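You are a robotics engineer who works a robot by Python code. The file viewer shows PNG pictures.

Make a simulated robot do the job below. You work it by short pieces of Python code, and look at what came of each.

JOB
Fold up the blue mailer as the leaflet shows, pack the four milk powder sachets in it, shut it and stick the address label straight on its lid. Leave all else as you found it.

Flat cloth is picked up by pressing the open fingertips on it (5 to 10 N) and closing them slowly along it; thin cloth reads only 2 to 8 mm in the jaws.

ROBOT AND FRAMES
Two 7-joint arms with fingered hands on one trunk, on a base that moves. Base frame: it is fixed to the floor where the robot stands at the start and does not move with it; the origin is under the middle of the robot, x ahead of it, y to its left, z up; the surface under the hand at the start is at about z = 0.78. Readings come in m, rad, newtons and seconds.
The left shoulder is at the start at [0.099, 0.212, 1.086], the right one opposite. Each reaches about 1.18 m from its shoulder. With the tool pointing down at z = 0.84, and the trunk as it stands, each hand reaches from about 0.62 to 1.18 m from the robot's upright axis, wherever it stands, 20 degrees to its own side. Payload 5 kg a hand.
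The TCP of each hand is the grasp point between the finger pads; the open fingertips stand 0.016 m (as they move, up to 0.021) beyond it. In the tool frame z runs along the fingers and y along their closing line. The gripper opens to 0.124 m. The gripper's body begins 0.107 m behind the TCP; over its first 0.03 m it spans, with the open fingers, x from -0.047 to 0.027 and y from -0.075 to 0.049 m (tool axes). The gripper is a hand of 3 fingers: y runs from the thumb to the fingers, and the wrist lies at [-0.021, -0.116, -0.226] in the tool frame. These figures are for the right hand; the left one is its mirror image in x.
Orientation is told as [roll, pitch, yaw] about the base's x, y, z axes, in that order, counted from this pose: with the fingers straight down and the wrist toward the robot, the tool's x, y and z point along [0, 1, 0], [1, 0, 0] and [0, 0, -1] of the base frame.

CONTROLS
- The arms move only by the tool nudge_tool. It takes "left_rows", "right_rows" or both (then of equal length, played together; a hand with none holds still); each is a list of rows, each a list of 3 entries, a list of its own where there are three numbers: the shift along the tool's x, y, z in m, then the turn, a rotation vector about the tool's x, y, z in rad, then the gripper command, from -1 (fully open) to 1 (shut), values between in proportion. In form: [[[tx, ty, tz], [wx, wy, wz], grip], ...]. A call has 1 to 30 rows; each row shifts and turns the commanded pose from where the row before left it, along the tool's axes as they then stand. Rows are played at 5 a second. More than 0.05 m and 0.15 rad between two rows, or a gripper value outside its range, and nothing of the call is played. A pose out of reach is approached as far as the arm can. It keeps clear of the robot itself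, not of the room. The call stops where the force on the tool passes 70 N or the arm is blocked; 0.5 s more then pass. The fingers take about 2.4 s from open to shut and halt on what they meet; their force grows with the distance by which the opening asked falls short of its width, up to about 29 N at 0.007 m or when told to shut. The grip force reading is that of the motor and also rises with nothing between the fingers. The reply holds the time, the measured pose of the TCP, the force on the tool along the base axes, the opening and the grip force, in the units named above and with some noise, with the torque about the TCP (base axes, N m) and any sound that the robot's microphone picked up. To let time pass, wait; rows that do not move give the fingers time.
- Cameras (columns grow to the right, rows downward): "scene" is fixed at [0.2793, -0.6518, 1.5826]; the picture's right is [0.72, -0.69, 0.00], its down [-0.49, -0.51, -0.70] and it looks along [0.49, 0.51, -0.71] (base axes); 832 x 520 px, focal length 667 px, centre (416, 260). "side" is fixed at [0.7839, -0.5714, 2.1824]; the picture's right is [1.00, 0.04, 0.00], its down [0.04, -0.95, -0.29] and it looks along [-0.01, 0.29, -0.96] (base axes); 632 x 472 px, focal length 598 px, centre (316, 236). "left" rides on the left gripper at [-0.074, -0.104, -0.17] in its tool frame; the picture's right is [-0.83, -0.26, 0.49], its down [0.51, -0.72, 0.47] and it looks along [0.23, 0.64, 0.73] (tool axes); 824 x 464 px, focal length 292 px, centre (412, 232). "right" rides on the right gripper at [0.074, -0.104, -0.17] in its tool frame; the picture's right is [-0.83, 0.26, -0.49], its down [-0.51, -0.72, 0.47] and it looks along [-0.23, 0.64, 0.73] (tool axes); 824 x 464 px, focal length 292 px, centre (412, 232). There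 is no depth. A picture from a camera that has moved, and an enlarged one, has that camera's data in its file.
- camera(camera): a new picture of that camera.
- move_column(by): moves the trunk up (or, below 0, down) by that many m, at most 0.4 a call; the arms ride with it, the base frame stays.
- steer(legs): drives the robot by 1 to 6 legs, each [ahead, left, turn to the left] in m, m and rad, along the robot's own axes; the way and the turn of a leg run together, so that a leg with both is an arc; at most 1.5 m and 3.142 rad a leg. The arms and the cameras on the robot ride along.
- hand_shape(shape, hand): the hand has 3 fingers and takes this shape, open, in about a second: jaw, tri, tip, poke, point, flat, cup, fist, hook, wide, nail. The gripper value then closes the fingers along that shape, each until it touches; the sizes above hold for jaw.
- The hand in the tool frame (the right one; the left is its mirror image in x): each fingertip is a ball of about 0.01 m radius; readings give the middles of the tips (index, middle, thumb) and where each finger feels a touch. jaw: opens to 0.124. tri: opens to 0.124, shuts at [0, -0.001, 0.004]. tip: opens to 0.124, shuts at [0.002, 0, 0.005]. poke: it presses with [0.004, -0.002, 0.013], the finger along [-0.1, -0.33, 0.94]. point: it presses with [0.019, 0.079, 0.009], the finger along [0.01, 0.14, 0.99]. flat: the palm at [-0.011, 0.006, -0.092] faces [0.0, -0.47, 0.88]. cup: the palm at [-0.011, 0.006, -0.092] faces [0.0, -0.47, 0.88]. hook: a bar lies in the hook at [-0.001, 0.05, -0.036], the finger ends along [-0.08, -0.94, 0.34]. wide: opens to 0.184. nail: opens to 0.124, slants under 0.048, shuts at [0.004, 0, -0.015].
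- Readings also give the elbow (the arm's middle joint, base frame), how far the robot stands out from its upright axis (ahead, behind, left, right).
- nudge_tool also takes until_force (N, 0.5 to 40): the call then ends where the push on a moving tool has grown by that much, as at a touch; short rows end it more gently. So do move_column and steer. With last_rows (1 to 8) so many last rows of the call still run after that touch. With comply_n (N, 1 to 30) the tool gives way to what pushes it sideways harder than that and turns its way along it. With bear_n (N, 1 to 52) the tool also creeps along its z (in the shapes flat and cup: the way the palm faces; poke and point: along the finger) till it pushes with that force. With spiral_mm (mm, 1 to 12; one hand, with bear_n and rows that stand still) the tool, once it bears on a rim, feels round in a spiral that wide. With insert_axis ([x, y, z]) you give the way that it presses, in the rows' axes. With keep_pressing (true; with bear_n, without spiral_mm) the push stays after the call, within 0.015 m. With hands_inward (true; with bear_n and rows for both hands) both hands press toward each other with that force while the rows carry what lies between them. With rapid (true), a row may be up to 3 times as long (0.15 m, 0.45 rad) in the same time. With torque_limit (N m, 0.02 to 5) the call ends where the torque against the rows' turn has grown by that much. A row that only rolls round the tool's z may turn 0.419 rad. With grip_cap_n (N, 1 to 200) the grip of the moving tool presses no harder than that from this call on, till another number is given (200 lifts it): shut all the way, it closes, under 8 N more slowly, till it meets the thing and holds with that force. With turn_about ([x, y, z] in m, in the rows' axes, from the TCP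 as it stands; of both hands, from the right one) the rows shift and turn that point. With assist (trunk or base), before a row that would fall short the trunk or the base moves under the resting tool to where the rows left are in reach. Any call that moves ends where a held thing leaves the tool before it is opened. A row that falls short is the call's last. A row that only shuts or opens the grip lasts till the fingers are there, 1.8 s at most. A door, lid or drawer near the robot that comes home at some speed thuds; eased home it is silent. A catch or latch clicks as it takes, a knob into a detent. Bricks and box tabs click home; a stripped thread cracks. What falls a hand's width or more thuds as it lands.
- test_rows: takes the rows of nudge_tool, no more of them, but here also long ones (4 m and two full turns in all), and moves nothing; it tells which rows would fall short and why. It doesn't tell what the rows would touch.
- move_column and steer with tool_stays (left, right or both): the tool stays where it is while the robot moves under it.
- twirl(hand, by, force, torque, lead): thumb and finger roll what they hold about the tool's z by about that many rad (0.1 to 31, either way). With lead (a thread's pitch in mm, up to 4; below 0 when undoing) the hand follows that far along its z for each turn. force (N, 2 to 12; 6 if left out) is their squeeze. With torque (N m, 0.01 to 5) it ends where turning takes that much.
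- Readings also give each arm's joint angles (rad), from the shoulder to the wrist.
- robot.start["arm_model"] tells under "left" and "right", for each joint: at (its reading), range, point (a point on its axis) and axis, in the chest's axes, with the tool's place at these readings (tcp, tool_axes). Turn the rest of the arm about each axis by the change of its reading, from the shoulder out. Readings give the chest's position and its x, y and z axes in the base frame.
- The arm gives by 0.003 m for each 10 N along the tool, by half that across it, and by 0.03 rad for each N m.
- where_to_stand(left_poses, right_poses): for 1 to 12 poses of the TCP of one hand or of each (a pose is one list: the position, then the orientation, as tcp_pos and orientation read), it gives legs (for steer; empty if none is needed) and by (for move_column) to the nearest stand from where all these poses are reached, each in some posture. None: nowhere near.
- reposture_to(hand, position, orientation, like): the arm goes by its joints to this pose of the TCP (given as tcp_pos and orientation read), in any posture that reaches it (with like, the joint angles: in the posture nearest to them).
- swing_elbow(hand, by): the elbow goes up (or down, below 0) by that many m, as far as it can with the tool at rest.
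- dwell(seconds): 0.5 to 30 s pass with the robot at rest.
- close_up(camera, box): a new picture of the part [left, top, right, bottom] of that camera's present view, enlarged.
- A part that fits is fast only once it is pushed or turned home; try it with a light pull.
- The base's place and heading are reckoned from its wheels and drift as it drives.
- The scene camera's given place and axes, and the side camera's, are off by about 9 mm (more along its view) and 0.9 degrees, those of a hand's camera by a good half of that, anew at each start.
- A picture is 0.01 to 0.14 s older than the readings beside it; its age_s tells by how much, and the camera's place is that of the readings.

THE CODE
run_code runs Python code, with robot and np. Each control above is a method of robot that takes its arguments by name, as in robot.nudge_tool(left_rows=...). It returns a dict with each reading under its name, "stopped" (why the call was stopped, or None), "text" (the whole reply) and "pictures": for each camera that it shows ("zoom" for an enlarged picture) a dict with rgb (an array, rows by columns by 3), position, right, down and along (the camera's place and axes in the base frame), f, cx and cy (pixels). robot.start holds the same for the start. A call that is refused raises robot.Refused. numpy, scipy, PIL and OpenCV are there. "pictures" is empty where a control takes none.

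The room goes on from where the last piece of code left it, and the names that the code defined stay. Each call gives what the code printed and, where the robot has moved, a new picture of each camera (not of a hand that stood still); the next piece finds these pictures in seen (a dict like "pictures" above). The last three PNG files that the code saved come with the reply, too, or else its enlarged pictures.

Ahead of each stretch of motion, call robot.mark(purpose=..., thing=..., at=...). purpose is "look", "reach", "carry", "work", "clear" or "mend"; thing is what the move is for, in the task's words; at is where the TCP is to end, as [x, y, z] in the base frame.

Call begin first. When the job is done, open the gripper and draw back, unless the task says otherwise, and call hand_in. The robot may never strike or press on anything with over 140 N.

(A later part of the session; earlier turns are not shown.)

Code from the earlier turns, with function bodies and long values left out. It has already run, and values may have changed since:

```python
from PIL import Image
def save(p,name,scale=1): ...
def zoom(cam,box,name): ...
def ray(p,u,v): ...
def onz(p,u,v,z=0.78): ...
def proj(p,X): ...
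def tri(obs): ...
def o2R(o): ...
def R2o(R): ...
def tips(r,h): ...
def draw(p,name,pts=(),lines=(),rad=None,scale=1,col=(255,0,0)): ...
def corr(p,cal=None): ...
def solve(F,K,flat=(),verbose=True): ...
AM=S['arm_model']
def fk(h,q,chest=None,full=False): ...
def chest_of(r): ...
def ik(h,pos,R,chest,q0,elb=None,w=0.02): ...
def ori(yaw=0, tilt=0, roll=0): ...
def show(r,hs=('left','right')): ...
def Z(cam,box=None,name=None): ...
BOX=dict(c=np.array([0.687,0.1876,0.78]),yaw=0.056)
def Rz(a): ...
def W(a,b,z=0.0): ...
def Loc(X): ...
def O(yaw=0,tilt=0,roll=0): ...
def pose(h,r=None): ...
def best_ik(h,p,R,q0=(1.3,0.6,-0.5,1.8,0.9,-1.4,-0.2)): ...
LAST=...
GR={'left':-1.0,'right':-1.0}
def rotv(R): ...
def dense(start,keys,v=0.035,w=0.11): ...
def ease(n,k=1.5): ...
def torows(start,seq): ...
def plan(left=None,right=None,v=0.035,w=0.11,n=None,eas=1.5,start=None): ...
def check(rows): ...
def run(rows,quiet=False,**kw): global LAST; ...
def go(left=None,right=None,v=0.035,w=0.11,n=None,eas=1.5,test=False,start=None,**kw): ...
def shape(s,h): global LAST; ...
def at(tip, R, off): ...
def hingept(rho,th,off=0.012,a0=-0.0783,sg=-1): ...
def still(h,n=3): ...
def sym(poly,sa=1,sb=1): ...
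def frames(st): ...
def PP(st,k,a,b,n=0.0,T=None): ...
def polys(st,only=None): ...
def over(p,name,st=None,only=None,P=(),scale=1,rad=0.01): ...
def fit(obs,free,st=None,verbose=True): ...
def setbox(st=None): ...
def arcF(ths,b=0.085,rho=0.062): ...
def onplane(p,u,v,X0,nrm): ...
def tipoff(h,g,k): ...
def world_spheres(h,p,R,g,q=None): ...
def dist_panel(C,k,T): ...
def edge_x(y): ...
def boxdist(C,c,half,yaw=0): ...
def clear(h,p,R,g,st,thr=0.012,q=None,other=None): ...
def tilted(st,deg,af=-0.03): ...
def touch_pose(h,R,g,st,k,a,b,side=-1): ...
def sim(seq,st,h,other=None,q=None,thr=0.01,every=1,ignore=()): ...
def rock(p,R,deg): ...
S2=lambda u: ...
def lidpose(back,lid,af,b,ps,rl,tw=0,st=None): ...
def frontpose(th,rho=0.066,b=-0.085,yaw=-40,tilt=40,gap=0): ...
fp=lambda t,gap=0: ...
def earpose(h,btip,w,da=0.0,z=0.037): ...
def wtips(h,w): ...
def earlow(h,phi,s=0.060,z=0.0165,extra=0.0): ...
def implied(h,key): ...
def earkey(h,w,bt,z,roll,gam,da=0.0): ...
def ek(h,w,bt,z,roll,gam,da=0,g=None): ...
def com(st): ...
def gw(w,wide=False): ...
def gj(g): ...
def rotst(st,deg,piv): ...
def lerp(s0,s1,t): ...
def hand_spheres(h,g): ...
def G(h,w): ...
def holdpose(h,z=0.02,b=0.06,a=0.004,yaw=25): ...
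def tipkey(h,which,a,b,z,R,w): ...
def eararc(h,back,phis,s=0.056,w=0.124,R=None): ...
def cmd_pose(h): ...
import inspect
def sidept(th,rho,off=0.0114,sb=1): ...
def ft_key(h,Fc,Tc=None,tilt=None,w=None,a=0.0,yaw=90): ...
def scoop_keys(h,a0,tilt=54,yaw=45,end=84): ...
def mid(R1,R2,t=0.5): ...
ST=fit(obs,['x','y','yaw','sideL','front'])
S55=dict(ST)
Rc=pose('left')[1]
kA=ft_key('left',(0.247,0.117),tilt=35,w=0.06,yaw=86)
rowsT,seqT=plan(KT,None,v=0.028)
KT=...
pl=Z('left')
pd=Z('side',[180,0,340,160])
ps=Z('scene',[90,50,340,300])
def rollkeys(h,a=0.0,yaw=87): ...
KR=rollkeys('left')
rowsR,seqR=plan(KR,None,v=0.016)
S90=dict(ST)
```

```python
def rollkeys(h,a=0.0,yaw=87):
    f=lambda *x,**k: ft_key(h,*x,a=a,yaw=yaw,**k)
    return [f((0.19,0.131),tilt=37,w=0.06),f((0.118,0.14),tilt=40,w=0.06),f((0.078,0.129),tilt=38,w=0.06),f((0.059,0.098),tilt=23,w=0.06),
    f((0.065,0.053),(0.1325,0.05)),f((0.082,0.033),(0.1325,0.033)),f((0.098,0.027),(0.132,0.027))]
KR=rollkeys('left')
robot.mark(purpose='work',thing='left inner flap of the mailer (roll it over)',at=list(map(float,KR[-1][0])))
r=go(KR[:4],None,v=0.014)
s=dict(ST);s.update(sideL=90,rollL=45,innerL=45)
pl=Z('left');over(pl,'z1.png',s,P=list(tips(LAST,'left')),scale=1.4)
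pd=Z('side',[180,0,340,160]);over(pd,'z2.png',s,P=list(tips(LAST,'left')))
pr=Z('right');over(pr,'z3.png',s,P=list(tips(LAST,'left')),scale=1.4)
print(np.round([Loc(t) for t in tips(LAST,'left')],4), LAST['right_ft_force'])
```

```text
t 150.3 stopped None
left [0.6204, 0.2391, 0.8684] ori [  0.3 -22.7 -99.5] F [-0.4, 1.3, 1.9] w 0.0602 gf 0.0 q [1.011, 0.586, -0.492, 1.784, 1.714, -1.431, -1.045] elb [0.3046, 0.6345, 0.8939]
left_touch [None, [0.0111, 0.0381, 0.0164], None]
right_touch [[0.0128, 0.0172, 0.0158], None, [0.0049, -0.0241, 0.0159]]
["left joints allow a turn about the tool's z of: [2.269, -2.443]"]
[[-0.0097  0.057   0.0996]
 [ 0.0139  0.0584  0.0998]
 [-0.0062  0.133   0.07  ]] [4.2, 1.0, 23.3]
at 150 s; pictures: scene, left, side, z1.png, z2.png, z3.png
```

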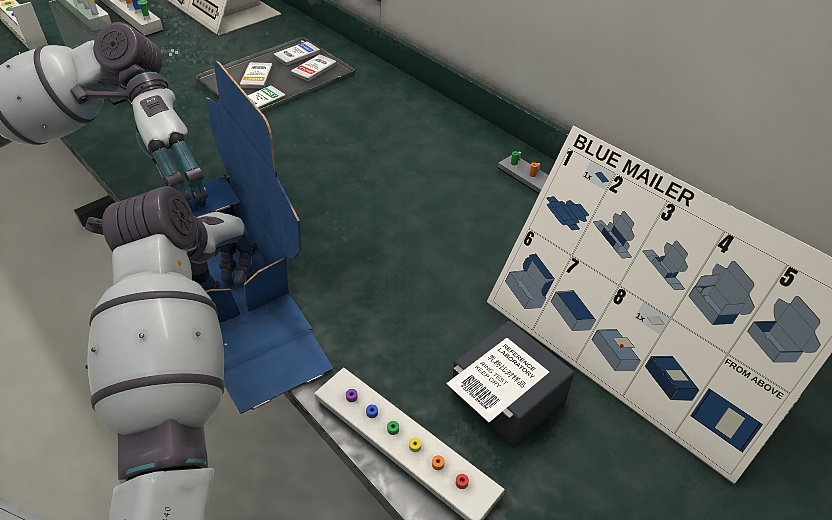

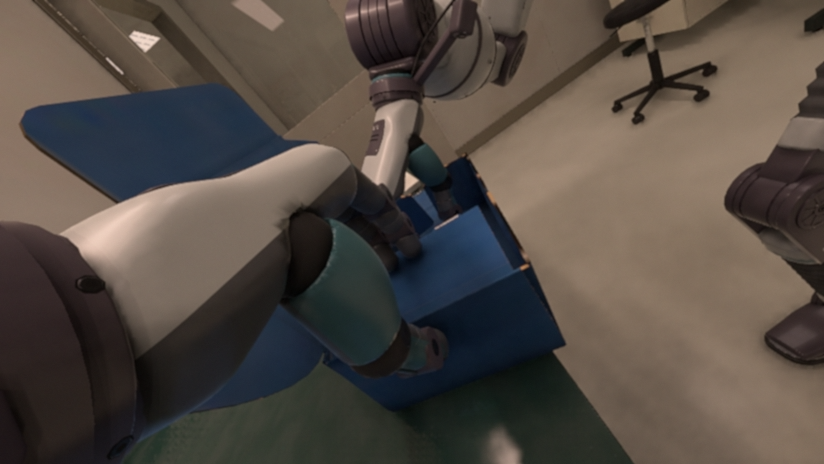

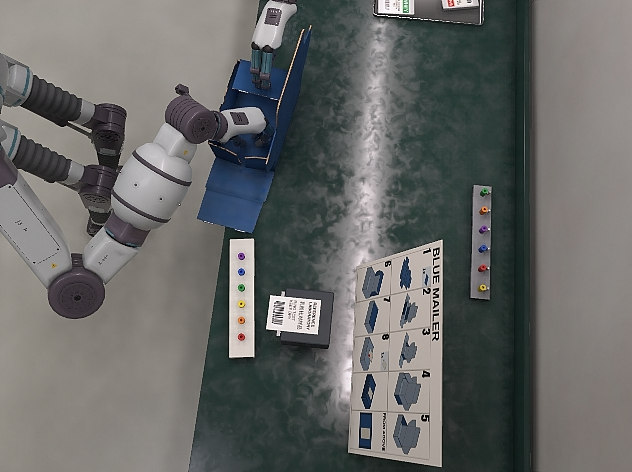

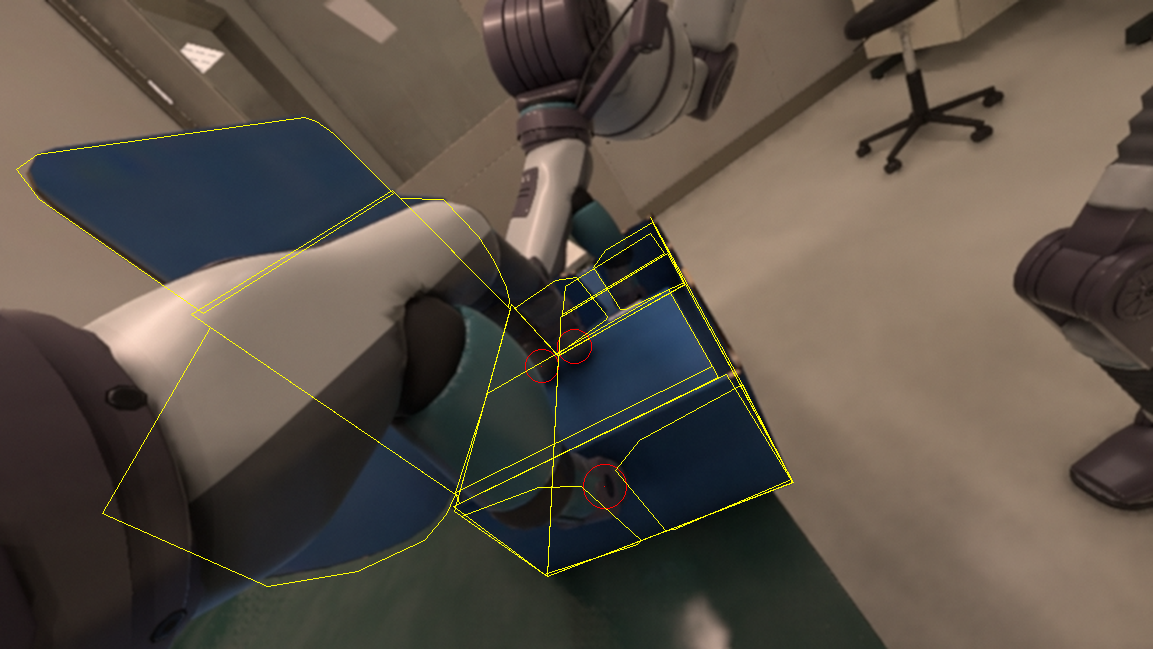

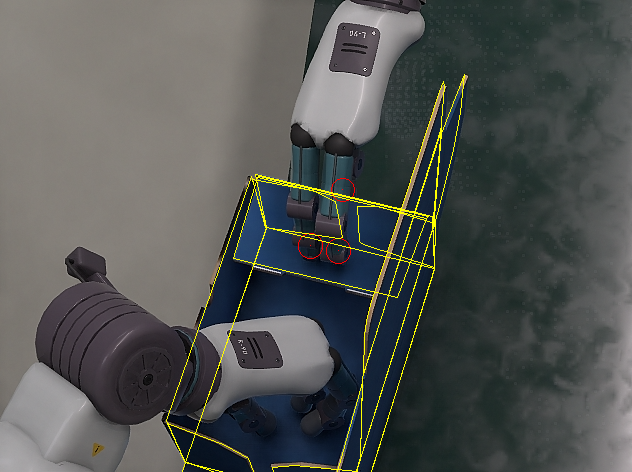

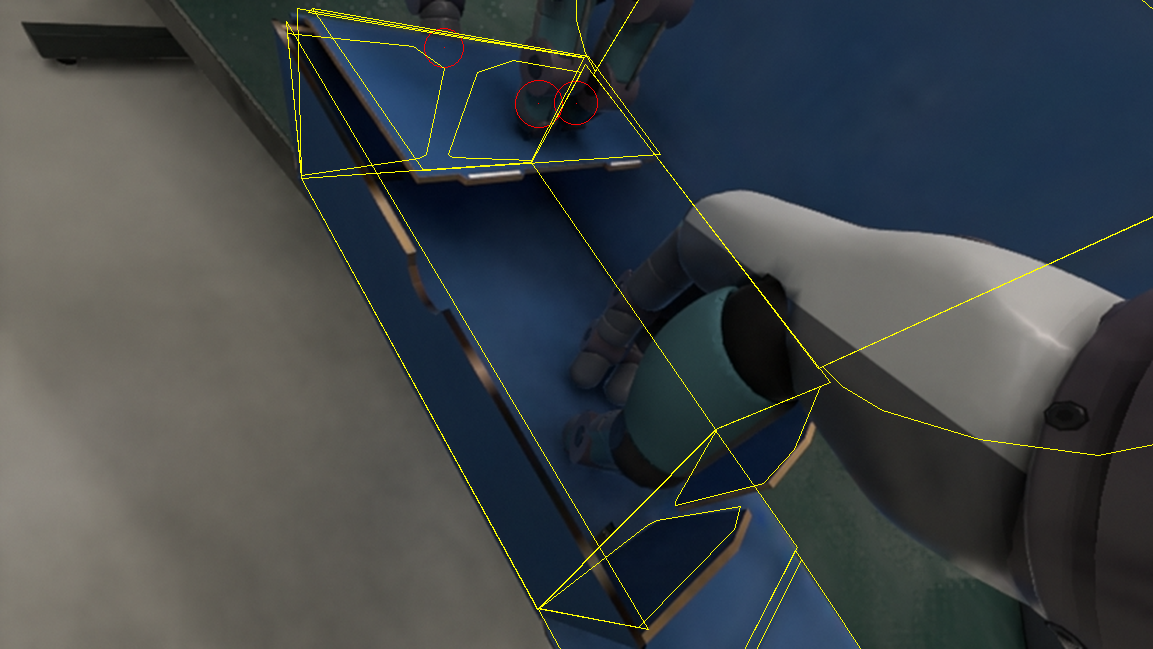

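```python
KR2=KR[4:]+[ft_key('left',(0.1015,0.026),(0.129,0.026),yaw=87)]
r=go(KR2,None,v=0.008,w=0.07,grip_cap_n=18)
s=dict(ST);s.update(sideL=90,rollL=90,innerL=90)
pl=Z('left');over(pl,'z1.png',s,P=list(tips(LAST,'left')),scale=1.4)
pd=Z('side',[180,0,340,160]);over(pd,'z2.png',s,P=list(tips(LAST,'left')))
pr=Z('right',None);save(pr,'z3.png',1.4)
print(np.round([Loc(t) for t in tips(LAST,'left')],4), LAST['right_ft_force']);print(r['text'][-400:])
```

```text
t 153.0 stopped None
left [0.6239, 0.2547, 0.819] ori [ -0.2  -0.3 -98.9] F [-1.9, -0.9, 19.2] w 0.0299 gf 18.1 q [1.117, 0.607, -0.682, 1.82, 1.412, -1.511, -0.901] elb [0.334, 0.6341, 0.9194]
left_touch [[-0.0082, 0.0125, 0.0049], [0.0163, 0.0138, 0.0049], [-0.0012, -0.0097, 0.0005]]
right_touch [[0.0133, 0.0194, 0.0163], None, [0.0055, -0.0232, 0.0163]]
["left joints allow a turn about the tool's z of: [2.618, -2.269]"]
[[-0.0105  0.0933  0.0359]
 [ 0.0138  0.0916  0.0369]
 [-0.0052  0.1302  0.0377]] [4.1, 1.1, 23.3]
6, 2.232, 0.475, -1.403, 0.586]
right_elbow: [0.2483, -0.3196, 0.8826]
left joints allow a turn about the tool's z of: [2.618, -2.269]
trunk travel left (down, up): [-0.425, 0.138]
robot x, y, heading: [0.0007, 0.1699, -0.004]
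stands out: [0.723, 0.263, 0.562, 0.586]
chest position: [0.0517, 0.1692, 1.2415]
chest axes: [[0.8855, -0.0017, -0.4646], [0.0018, 1.0, -0.0002], [0.4646, -0.0007, 0.8855]]
at 153 s; pictures: scene, left, side, z1.png, z2.png, z3.png
```

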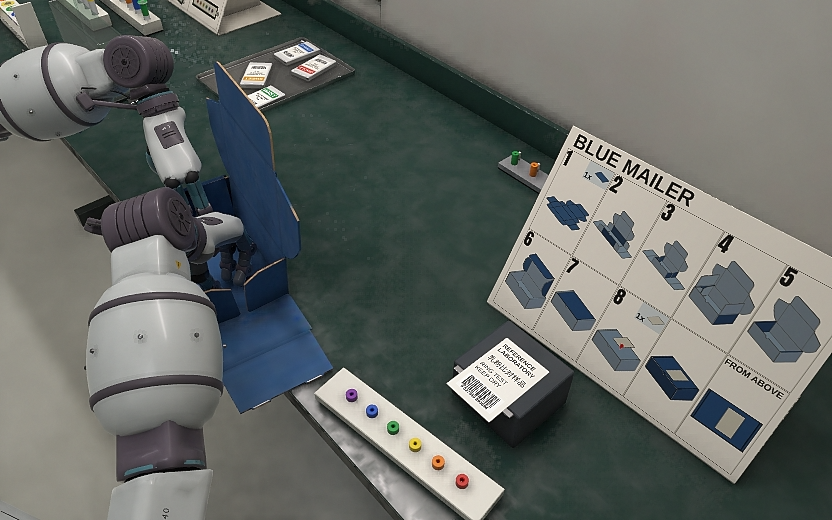

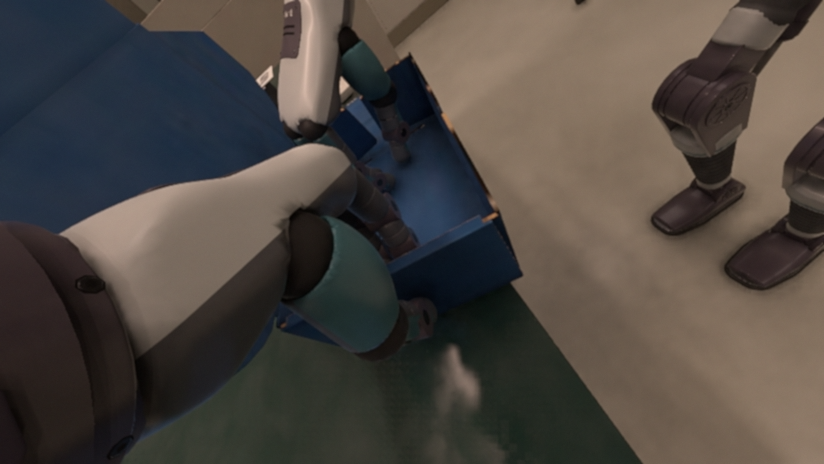

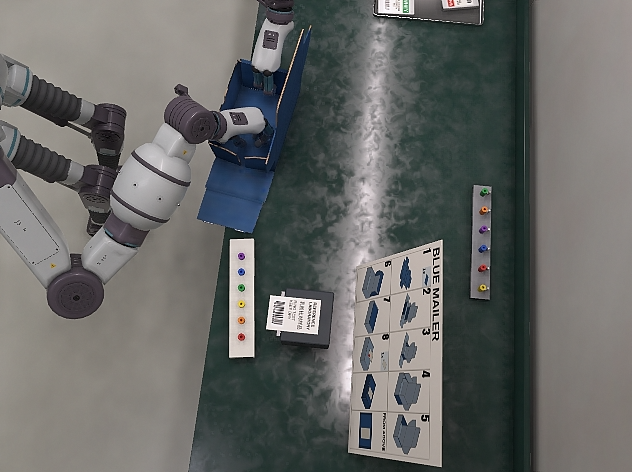

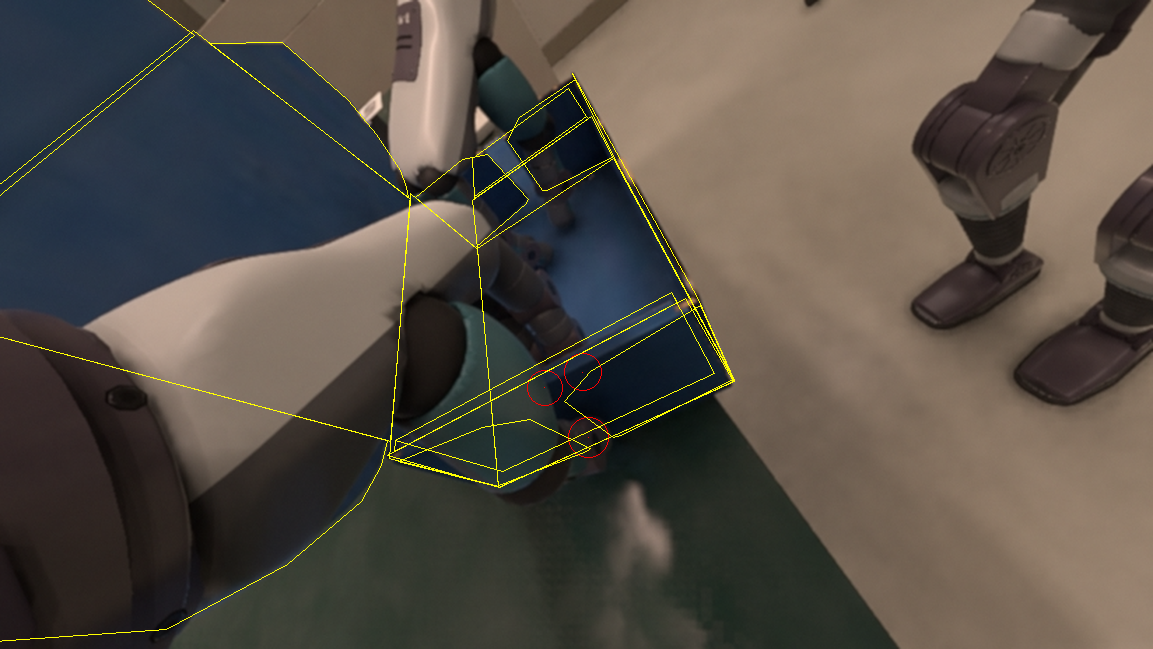

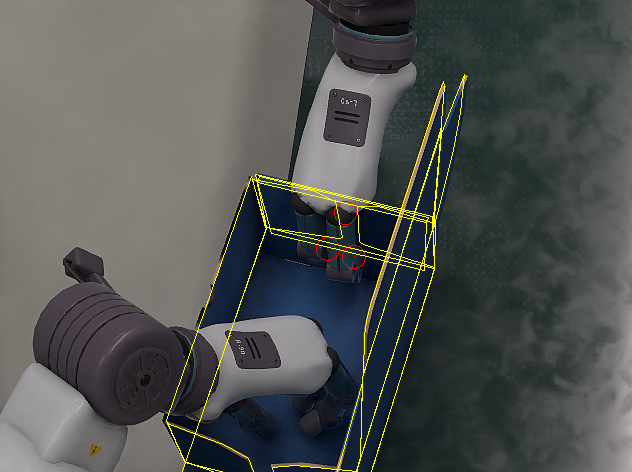

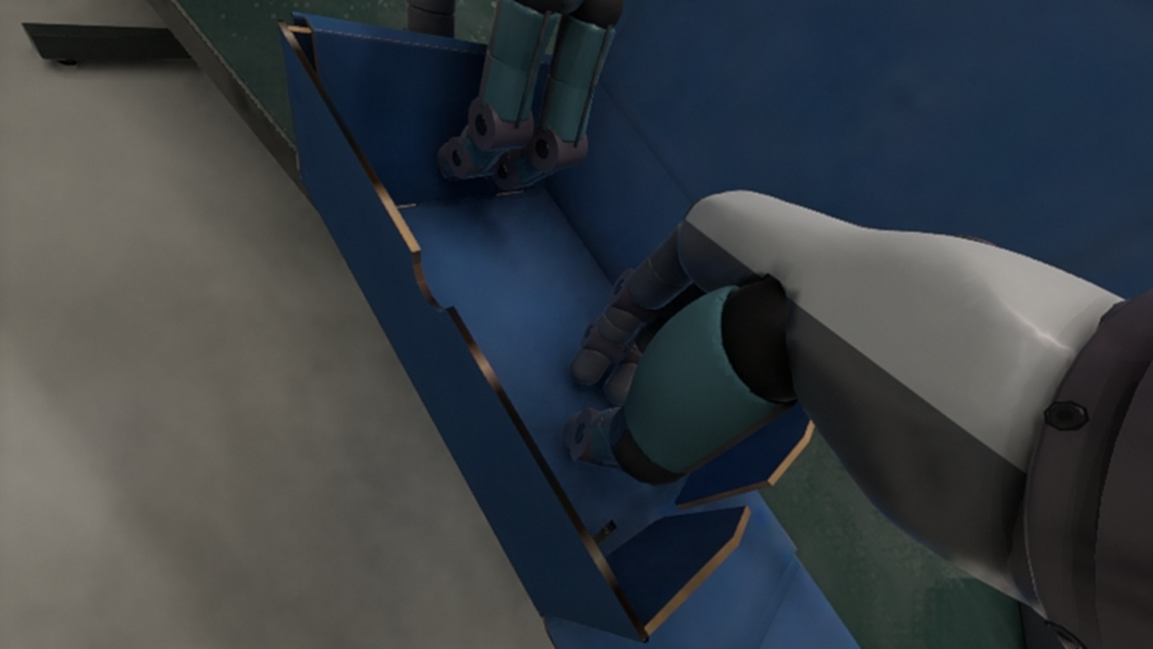

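```python
pr=Z('right',[190,0,430,170],'z1.png')
pd=Z('side',[225,50,295,110],'z2.png')
pl=Z('left',[380,170,560,300],'z3.png')
```

```text
at 153 s; pictures: z1.png, z2.png, z3.png
```

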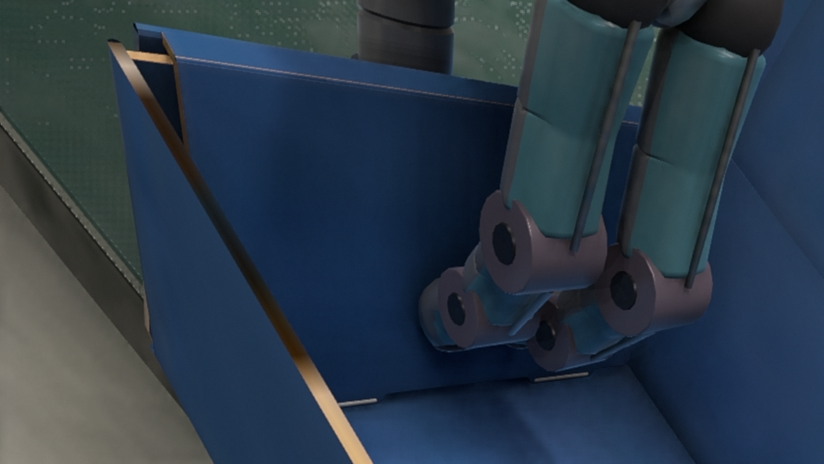

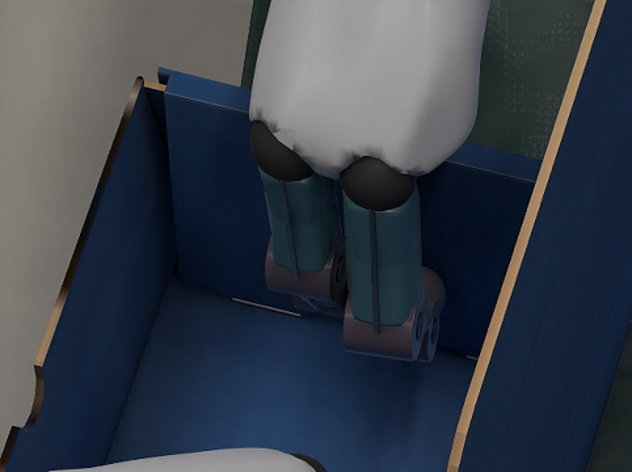

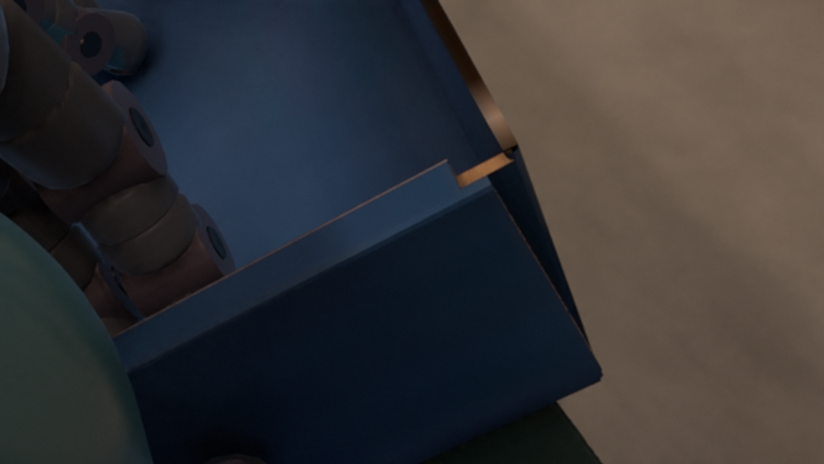

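```python
g=GR['left']
r=run({'left':[[[0,0,-0.003],[0,0,0],g]]*4+[[[0,0,0],[0,0,0],g]]*2})
print(np.round([Loc(t) for t in tips(LAST,'left')],4), LAST['right_ft_force']);print([l for l in r['text'].split('\n') if 'sound' in l or 'click' in l or 'heard' in l])
pr=Z('right',[190,0,430,170],'z1.png')
pd=Z('side',[225,50,295,110],'z2.png')
```

```text
t 154.6 stopped None
left [0.6229, 0.2546, 0.8211] ori [ -0.4  -0.3 -98.9] F [-2.7, -0.9, -0.2] w 0.0253 gf 18.1 q [1.121, 0.609, -0.682, 1.824, 1.415, -1.517, -0.894] elb [0.3347, 0.6358, 0.9223]
left_mean force [-1.68, -1.25, -0.04]
left_touch [[-0.0076, 0.0117, 0.005], [0.0156, 0.0137, 0.0056], [-0.0014, -0.0101, 0.0022]]
right_mean force [2.47, 0.5, 23.12]
right_touch [[0.0128, 0.0168, 0.0157], [-0.0105, 0.014, 0.0152], [0.0051, -0.0227, 0.0161]]
["left joints allow a turn about the tool's z of: [2.618, -2.269]"]
[[-0.012   0.0929  0.0367]
 [ 0.0122  0.0924  0.0365]
 [-0.0062  0.1294  0.0388]] [2.5, 1.2, 22.5]
[]
at 155 s; pictures: scene, right, left, side, z1.png, z2.png
```

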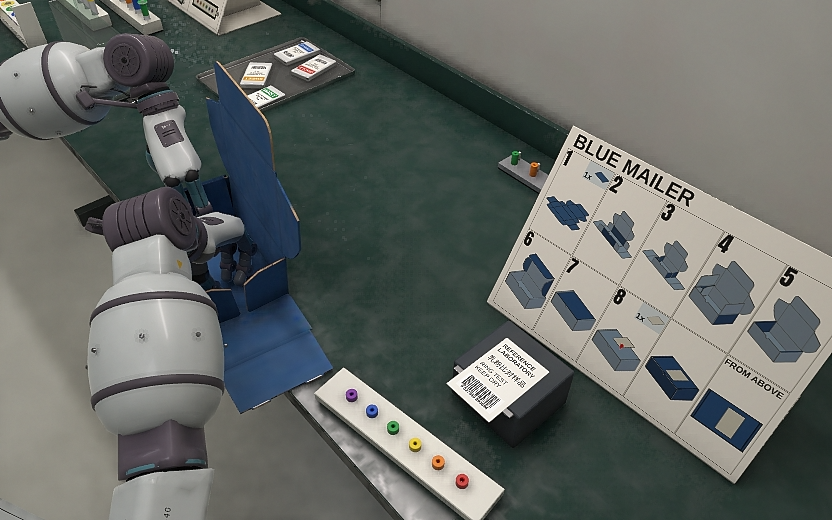

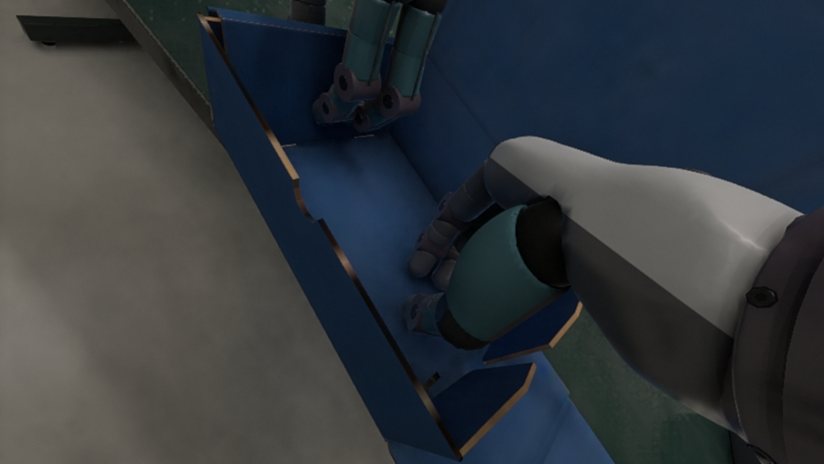

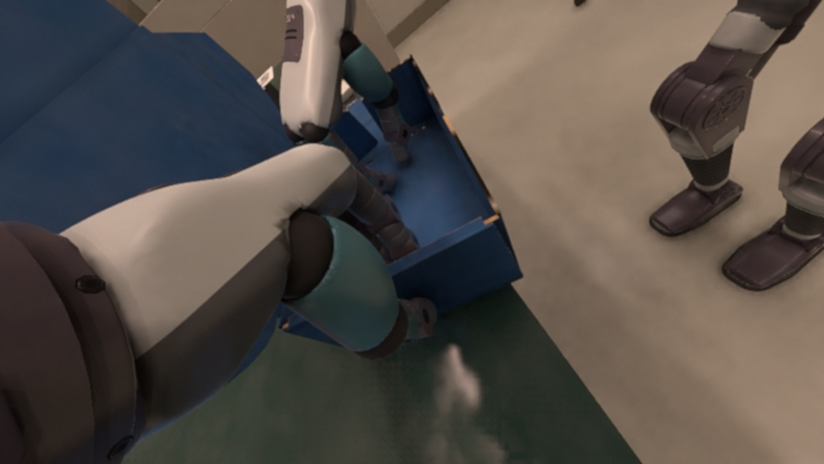

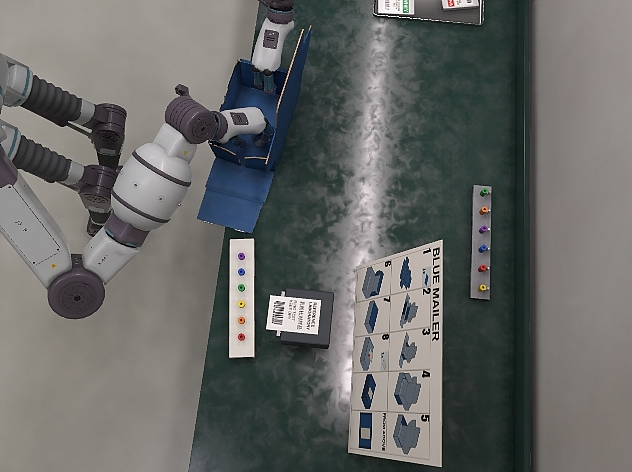

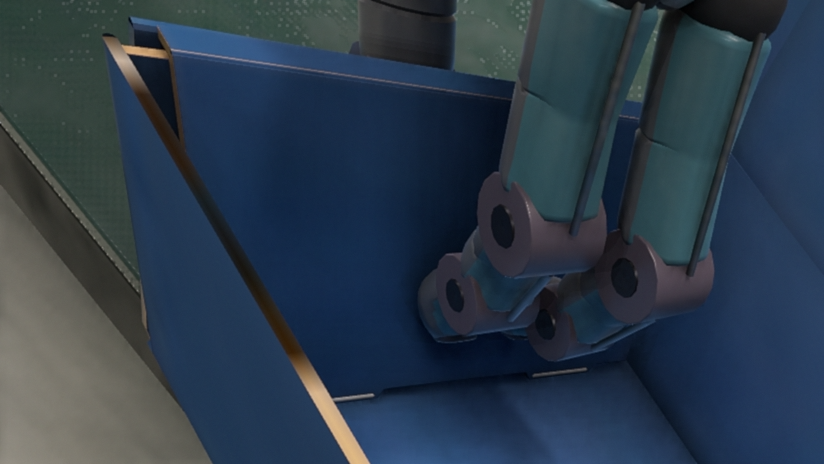

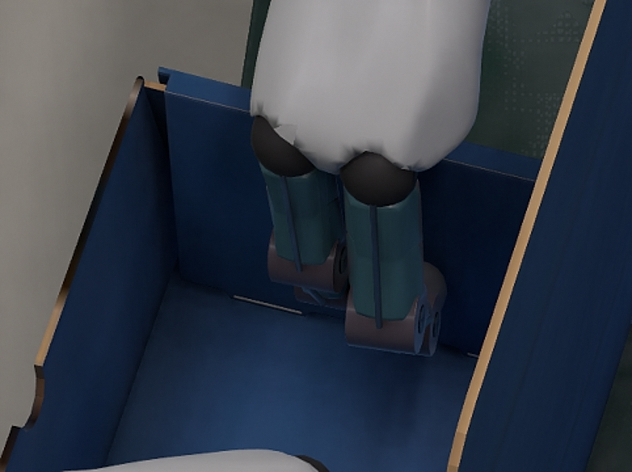

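```python
for uv in[(233,297),(302,313),(468,354)]: print(np.round(Loc(onz(corr(pd),*uv,0.7835)),4))
for uv in[(333,399),(374,395),(533,375),(587,370)]: print(np.round(Loc(onz(corr(pr),*uv,0.7835)),4))
print('tri',np.round(Loc(tri([(corr(pd),302,313),(corr(pr),374,395)])[0] if isinstance(tri([(corr(pd),302,313),(corr(pr),374,395)]),tuple) else tri([(corr(pd),302,313),(corr(pr),374,395)])),4))
def T3(*o):
    x=tri([(corr(p),u,v) for p,u,v in o]);x=x[0] if isinstance(x,tuple) else x;return x
print('inner crease front',np.round(Loc(T3((pd,165,91),(pr,171,50))),4))
print('roll crease front',np.round(Loc(T3((pd,170,69),(pr,158,27))),4))
print('wall top front',np.round(Loc(T3((pd,159,68),(pr,131,18))),4))
print('front wall corner',np.round(Loc(T3((pd,139,78),(pr,108,38))),4))
print('flap bottom back corner',np.round(Loc(onz(corr(pr),628,361,0.785)),4),'front',np.round(Loc(onz(corr(pd),177,279,0.785)),4))
```

```text
[-0.0525  0.0916  0.0035]
[-0.0286  0.0919  0.0035]
[0.029  0.0917 0.0035]
[-0.0427  0.0919  0.0035]
[-0.0305  0.0915  0.0035]
[0.0269 0.0916 0.0035]
[0.0502 0.0909 0.0035]
tri [-0.0292  0.0932  0.0013]
inner crease front [-0.0745  0.1158  0.0805]
roll crease front [-0.0747  0.1232  0.0806]
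wall top front [-0.0787  0.123   0.081 ]
front wall corner [-0.0842  0.1187  0.0793]
flap bottom back corner [0.0696 0.0914 0.005 ] front [-0.0721  0.0924  0.005 ]
at 155 s; pictures: none, as the robot has not moved
```

```python
r=run({'left':[[[0,0,-0.001],[0,0,0],1.0]]*2+[[[0,0,0],[0,0,0],1.0]]*3},grip_cap_n=200)
print(np.round([Loc(t) for t in tips(LAST,'left')],4), LAST['right_ft_force'])
pr=Z('right',[190,0,430,170],'z1.png')
pd=Z('side',[225,50,295,110],'z2.png')
```

```text
t 156.1 stopped None
left [0.6248, 0.2575, 0.8212] ori [ -0.4  -0.2 -98.8] F [1.3, 5.0, -0.6] w 0.0113 gf 28.8 q [1.121, 0.611, -0.681, 1.824, 1.415, -1.518, -0.894] elb [0.3374, 0.6371, 0.9213]
left_mean force [1.2, 5.09, 0.02]
left_touch [[-0.0073, 0.0035, 0.0029], [0.0166, 0.0057, 0.0036], [-0.0013, -0.0055, 0.0025]]
right_mean force [1.76, 0.81, 25.71]
right_touch [[0.0136, 0.0181, 0.017], None, [0.0037, -0.0238, 0.0157]]
["left joints allow a turn about the tool's z of: [2.618, -2.269]"]
[[-0.0109  0.1045  0.0383]
 [ 0.0133  0.1039  0.0382]
 [-0.0037  0.1276  0.039 ]] [1.6, 2.5, 23.7]
at 156 s; pictures: scene, right, left, side, z1.png, z2.png
```

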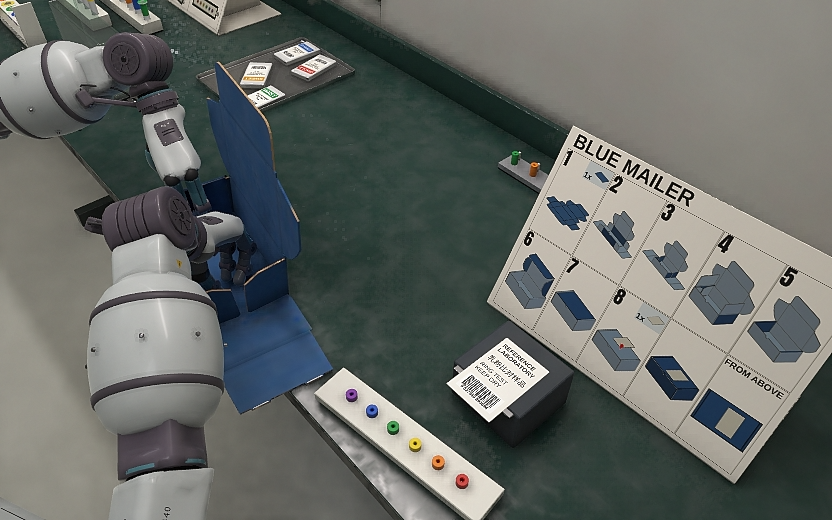

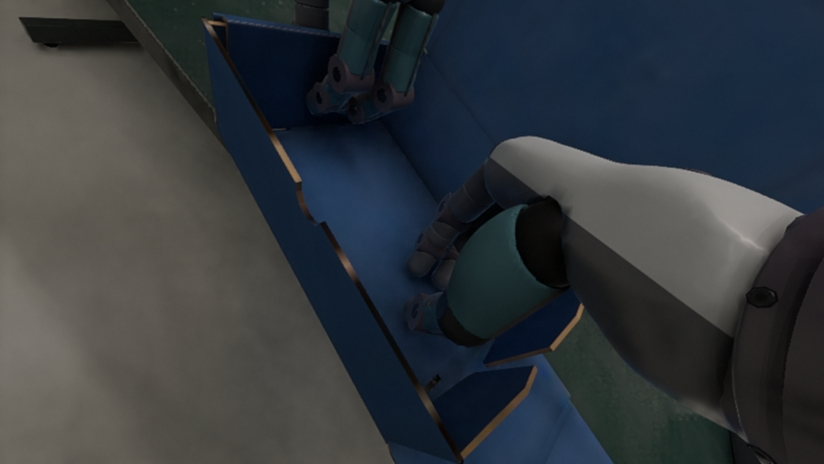

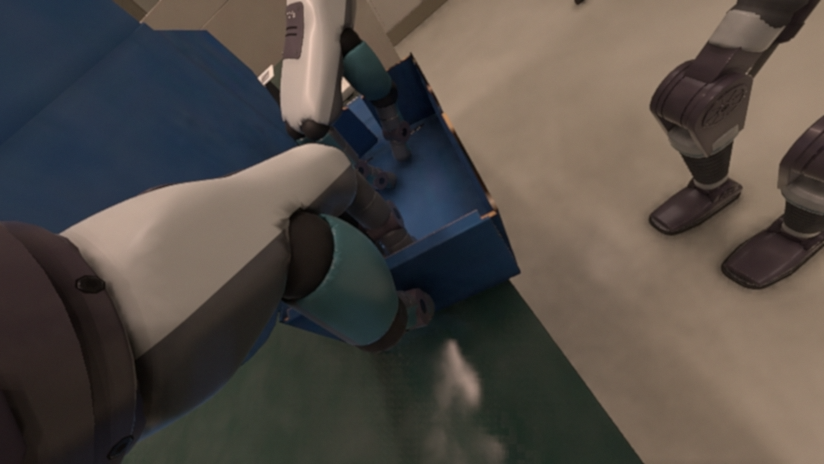

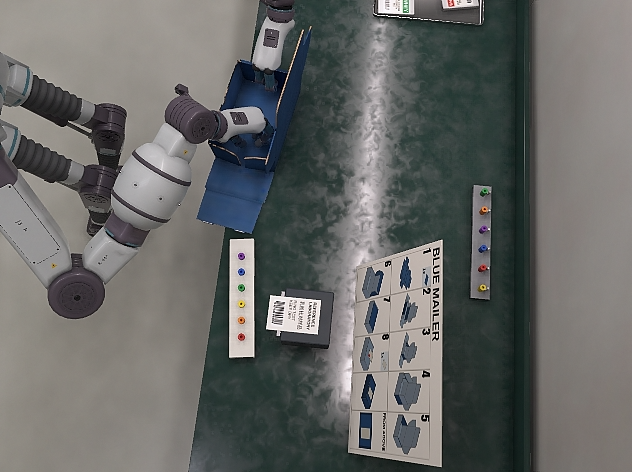

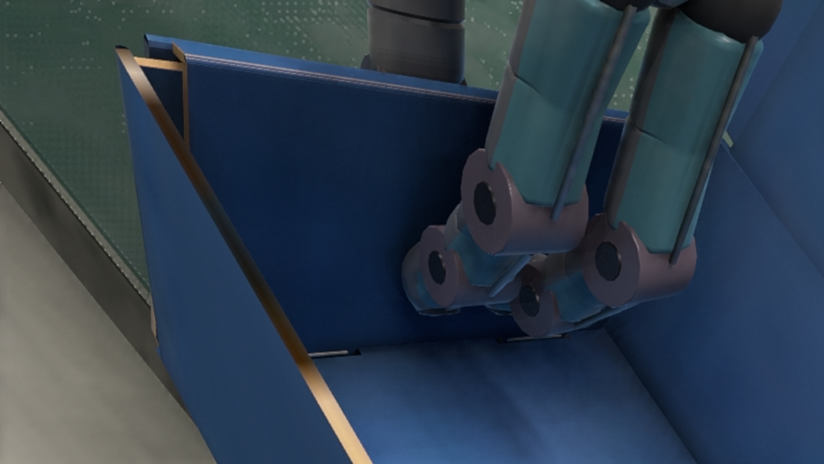

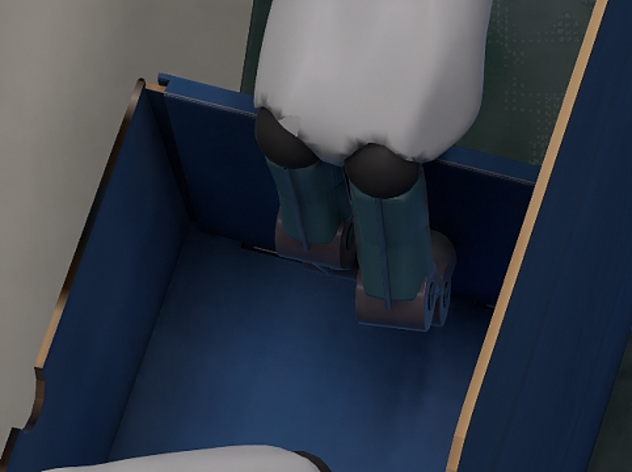

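```python
print(r['text']); print([k for k in r])
pr2=Z('right',[260,100,380,160],'z1.png')
pl=Z('left',[400,180,540,290],'z2.png')
pd2=Z('side',[240,70,280,100],'z3.png')
```

```text
clock: 156.1
left_tcp_pos: [0.6248, 0.2575, 0.8212]
left_orientation: [-0.007, -0.003, -1.724]
left_ft_force: [1.3, 5.0, -0.6]
left_mean force: [1.2, 5.09, 0.02]
left_wrist_torque: [-0.05, 0.02, 0.01]
left_width: 0.0113
left_finger_force: 28.8
left_shape: wide
left_fingertips: [[-0.008, 0.0103, 0.003], [0.0161, 0.0123, 0.0029], [0.0006, -0.0124, 0.0022]]
left_touch: [[-0.0073, 0.0035, 0.0029], [0.0166, 0.0057, 0.0036], [-0.0013, -0.0055, 0.0025]]
left_joint angles: [1.121, 0.611, -0.681, 1.824, 1.415, -1.518, -0.894]
left_elbow: [0.3374, 0.6371, 0.9213]
right_tcp_pos: [0.5863, 0.0879, 0.7997]
right_orientation: [0.009, -0.001, 0.399]
right_ft_force: [1.6, 2.5, 23.7]
right_mean force: [1.76, 0.81, 25.71]
right_still pressing with: 24
right_wrist_torque: [0.05, 0.34, 0.05]
right_width: 0.0158
right_finger_force: 0.1
right_shape: wide
right_fingertips: [[0.0074, 0.0178, 0.0049], [-0.014, 0.0178, 0.0056], [-0.0016, -0.0198, 0.0037]]
right_touch: [[0.0136, 0.0181, 0.017], -, [0.0037, -0.0238, 0.0157]]
right_joint angles: [0.881, 0.677, -0.724, 2.234, 0.478, -1.401, 0.586]
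right_elbow: [0.2486, -0.3237, 0.8852]
left joints allow a turn about the tool's z of: [2.618, -2.269]
trunk travel left (down, up): [-0.425, 0.138]
robot x, y, heading: [0.0007, 0.17, -0.004]
stands out: [0.724, 0.262, 0.564, 0.586]
chest position: [0.0532, 0.171, 1.2411]
chest axes: [[0.8847, -0.0017, -0.4662], [0.0016, 1.0, -0.0008], [0.4662, 0.0, 0.8847]]
['stopped', 'text', 'clock', 'left_tcp_pos', 'left_orientation', 'left_ft_force', 'left_mean force', 'left_wrist_torque', 'left_width', 'left_finger_force', 'left_shape', 'left_fingertips', 'left_touch', 'left_joint angles', 'left_elbow', 'right_tcp_pos', 'right_orientation', 'right_ft_force', 'right_mean force', 'right_still pressing with', 'right_wrist_torque', 'right_width', 'right_finger_force', 'right_shape', 'right_fingertips', 'right_touch', 'right_joint angles', 'right_elbow', "left joints allow a turn about the tool's z of", 'trunk travel left (down, up)', 'robot x, y, heading', 'stands out', 'chest position', 'chest axes', 'pictures']
at 156 s; pictures: z1.png, z2.png, z3.png
```

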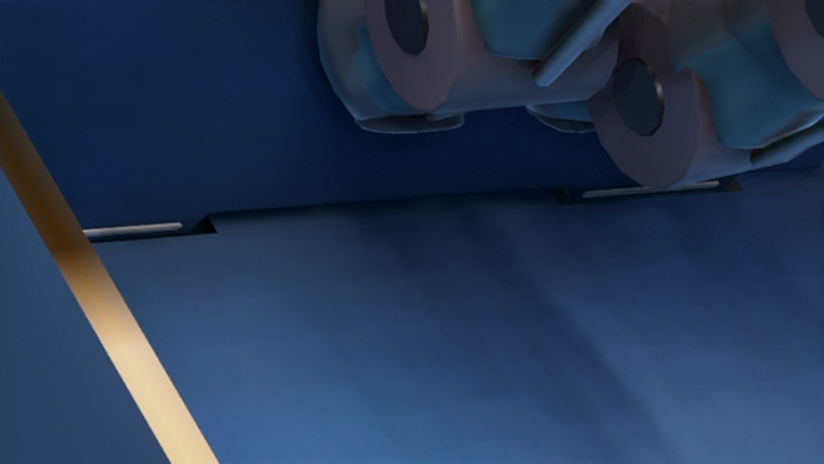

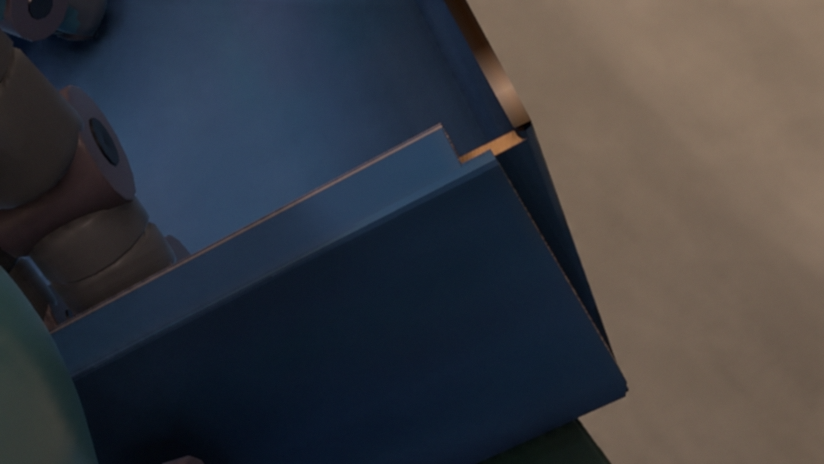

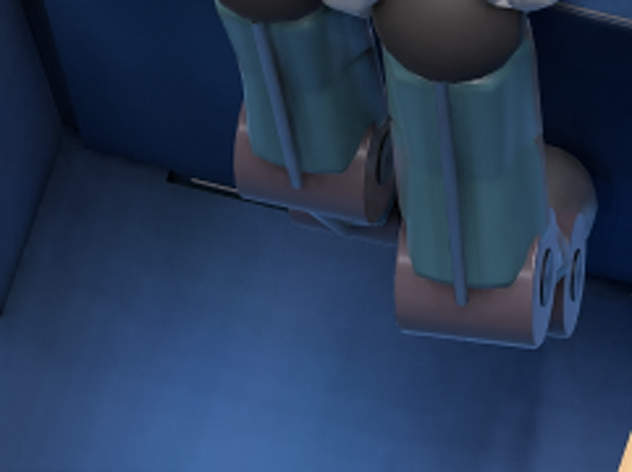

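```python
r=run({'left':[[[0,-0.0004,0.003],[0,0,0],1.0]]*2+[[[0,0,0],[0,0,0],1.0]]*2})
print(np.round([Loc(t) for t in tips(LAST,'left')],4), LAST['right_ft_force'])
pr2=Z('right',[260,100,380,160],'z1.png')
pl=Z('left',[400,180,540,290],'z2.png')
```

```text
t 157.2 stopped None
left [0.6237, 0.2579, 0.8205] ori [ -0.2  -0.1 -98.7] F [2.5, 3.6, 5.7] w 0.0113 gf 28.8 q [1.119, 0.613, -0.679, 1.822, 1.414, -1.515, -0.897] elb [0.3309, 0.6346, 0.9185]
left_mean force [1.9, 3.11, 5.38]
left_touch [[-0.0085, 0.0044, 0.0031], [0.0156, 0.0061, 0.0035], [-0.0008, -0.005, 0.0025]]
right_mean force [2.49, -0.04, 25.26]
right_touch [[0.0143, 0.0186, 0.0167], None, [0.0039, -0.0243, 0.0164]]
["left joints allow a turn about the tool's z of: [2.618, -2.269]"]
[[-0.012   0.1046  0.0376]
 [ 0.0121  0.1041  0.0376]
 [-0.0067  0.127   0.0382]] [2.1, 1.2, 25.5]
at 157 s; pictures: scene, side, z1.png, z2.png
```

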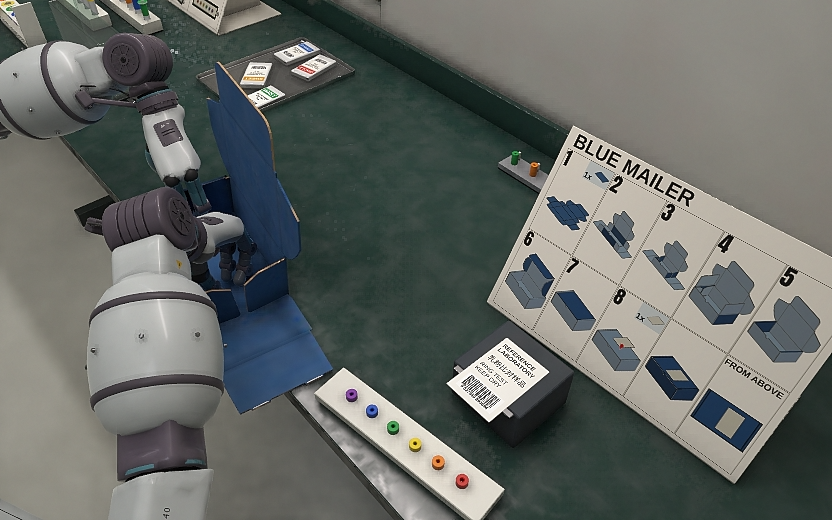

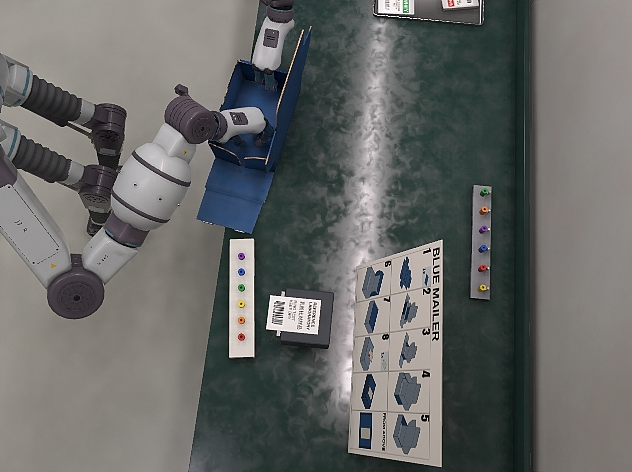

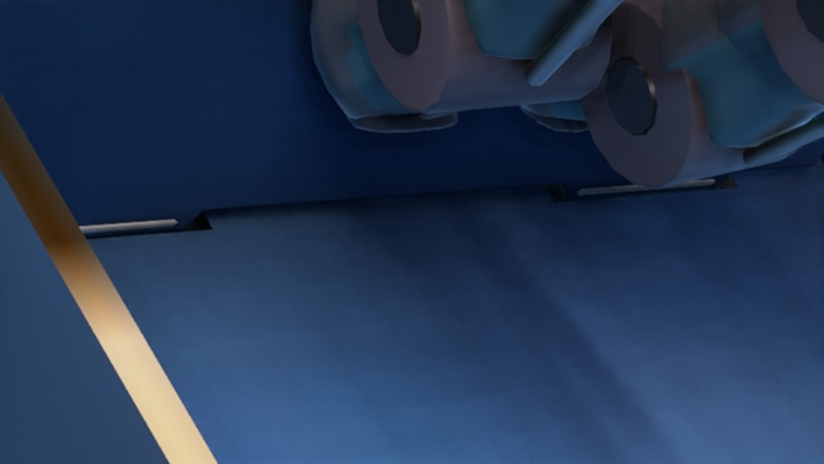

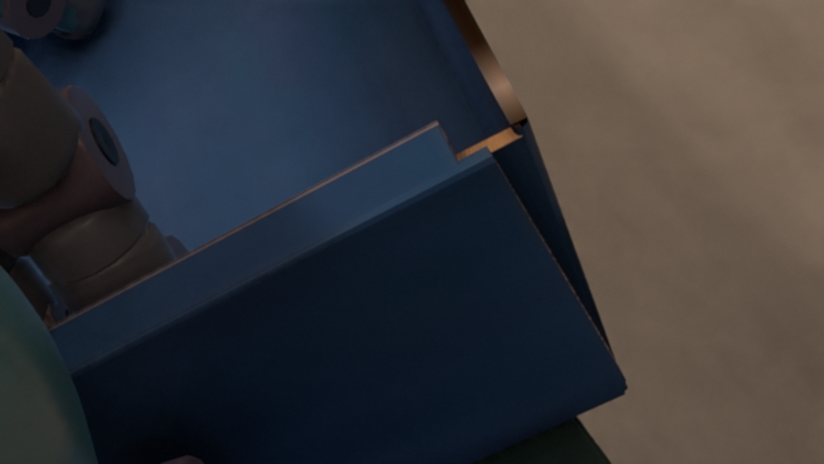

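```python
c=corr(pr2)
e1=Loc(onz(c,215,209,0.7828));e2=Loc(onz(c,548,185,0.7828));s1=Loc(onz(c,211,229,0.7828));s2=Loc(onz(c,558,200,0.7828))
print('flap edge',np.round(e1,4),np.round(e2,4),'slot near edge',np.round(s1,4),np.round(s2,4))
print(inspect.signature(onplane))
nb=Rz(BOX['yaw'])@np.array([0,1.,0])
def ray(c,u,v): return np.array(c['along'])+np.array(c['right'])*(u-c['cx'])/c['f']+np.array(c['down'])*(v-c['cy'])/c['f']
def hit(c,u,v,P,nn):
    d=ray(c,u,v);return c['position']+d*((P-c['position'])@nn)/(d@nn)
print('tab line',np.round(Loc(hit(c,175,222,W(*e1),nb)),4),np.round(Loc(hit(c,580,191,W(*e2),nb)),4))
print('cam',np.round(Loc(c['position']),3))
pz=Z('right',[268,120,298,137],'z1.png')
im=np.asarray(pz['rgb']).astype(float);Image.fromarray(np.clip(255*(im/255)**0.5,0,255).astype(np.uint8)).save('z1.png')
```

```text
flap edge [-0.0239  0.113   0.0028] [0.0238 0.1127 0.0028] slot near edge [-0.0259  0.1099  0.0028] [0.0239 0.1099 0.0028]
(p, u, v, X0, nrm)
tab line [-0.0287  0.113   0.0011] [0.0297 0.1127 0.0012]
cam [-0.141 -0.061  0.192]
at 157 s; pictures: z1.png
```

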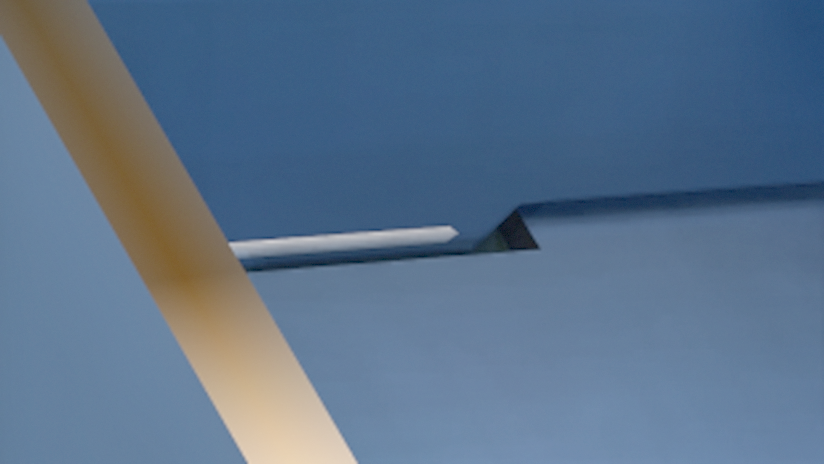

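```python
ST.update(sideL=89,rollL=90,innerL=91,earFL=90,earBL=90)
pd2=Z('side',[180,110,330,260],'z2.png');pd=Z('side',[180,10,330,160],'z1.png')
ps=Z('scene',[190,230,420,450],'z3.png')
```

```text
at 157 s; pictures: z2.png, z1.png, z3.png
```

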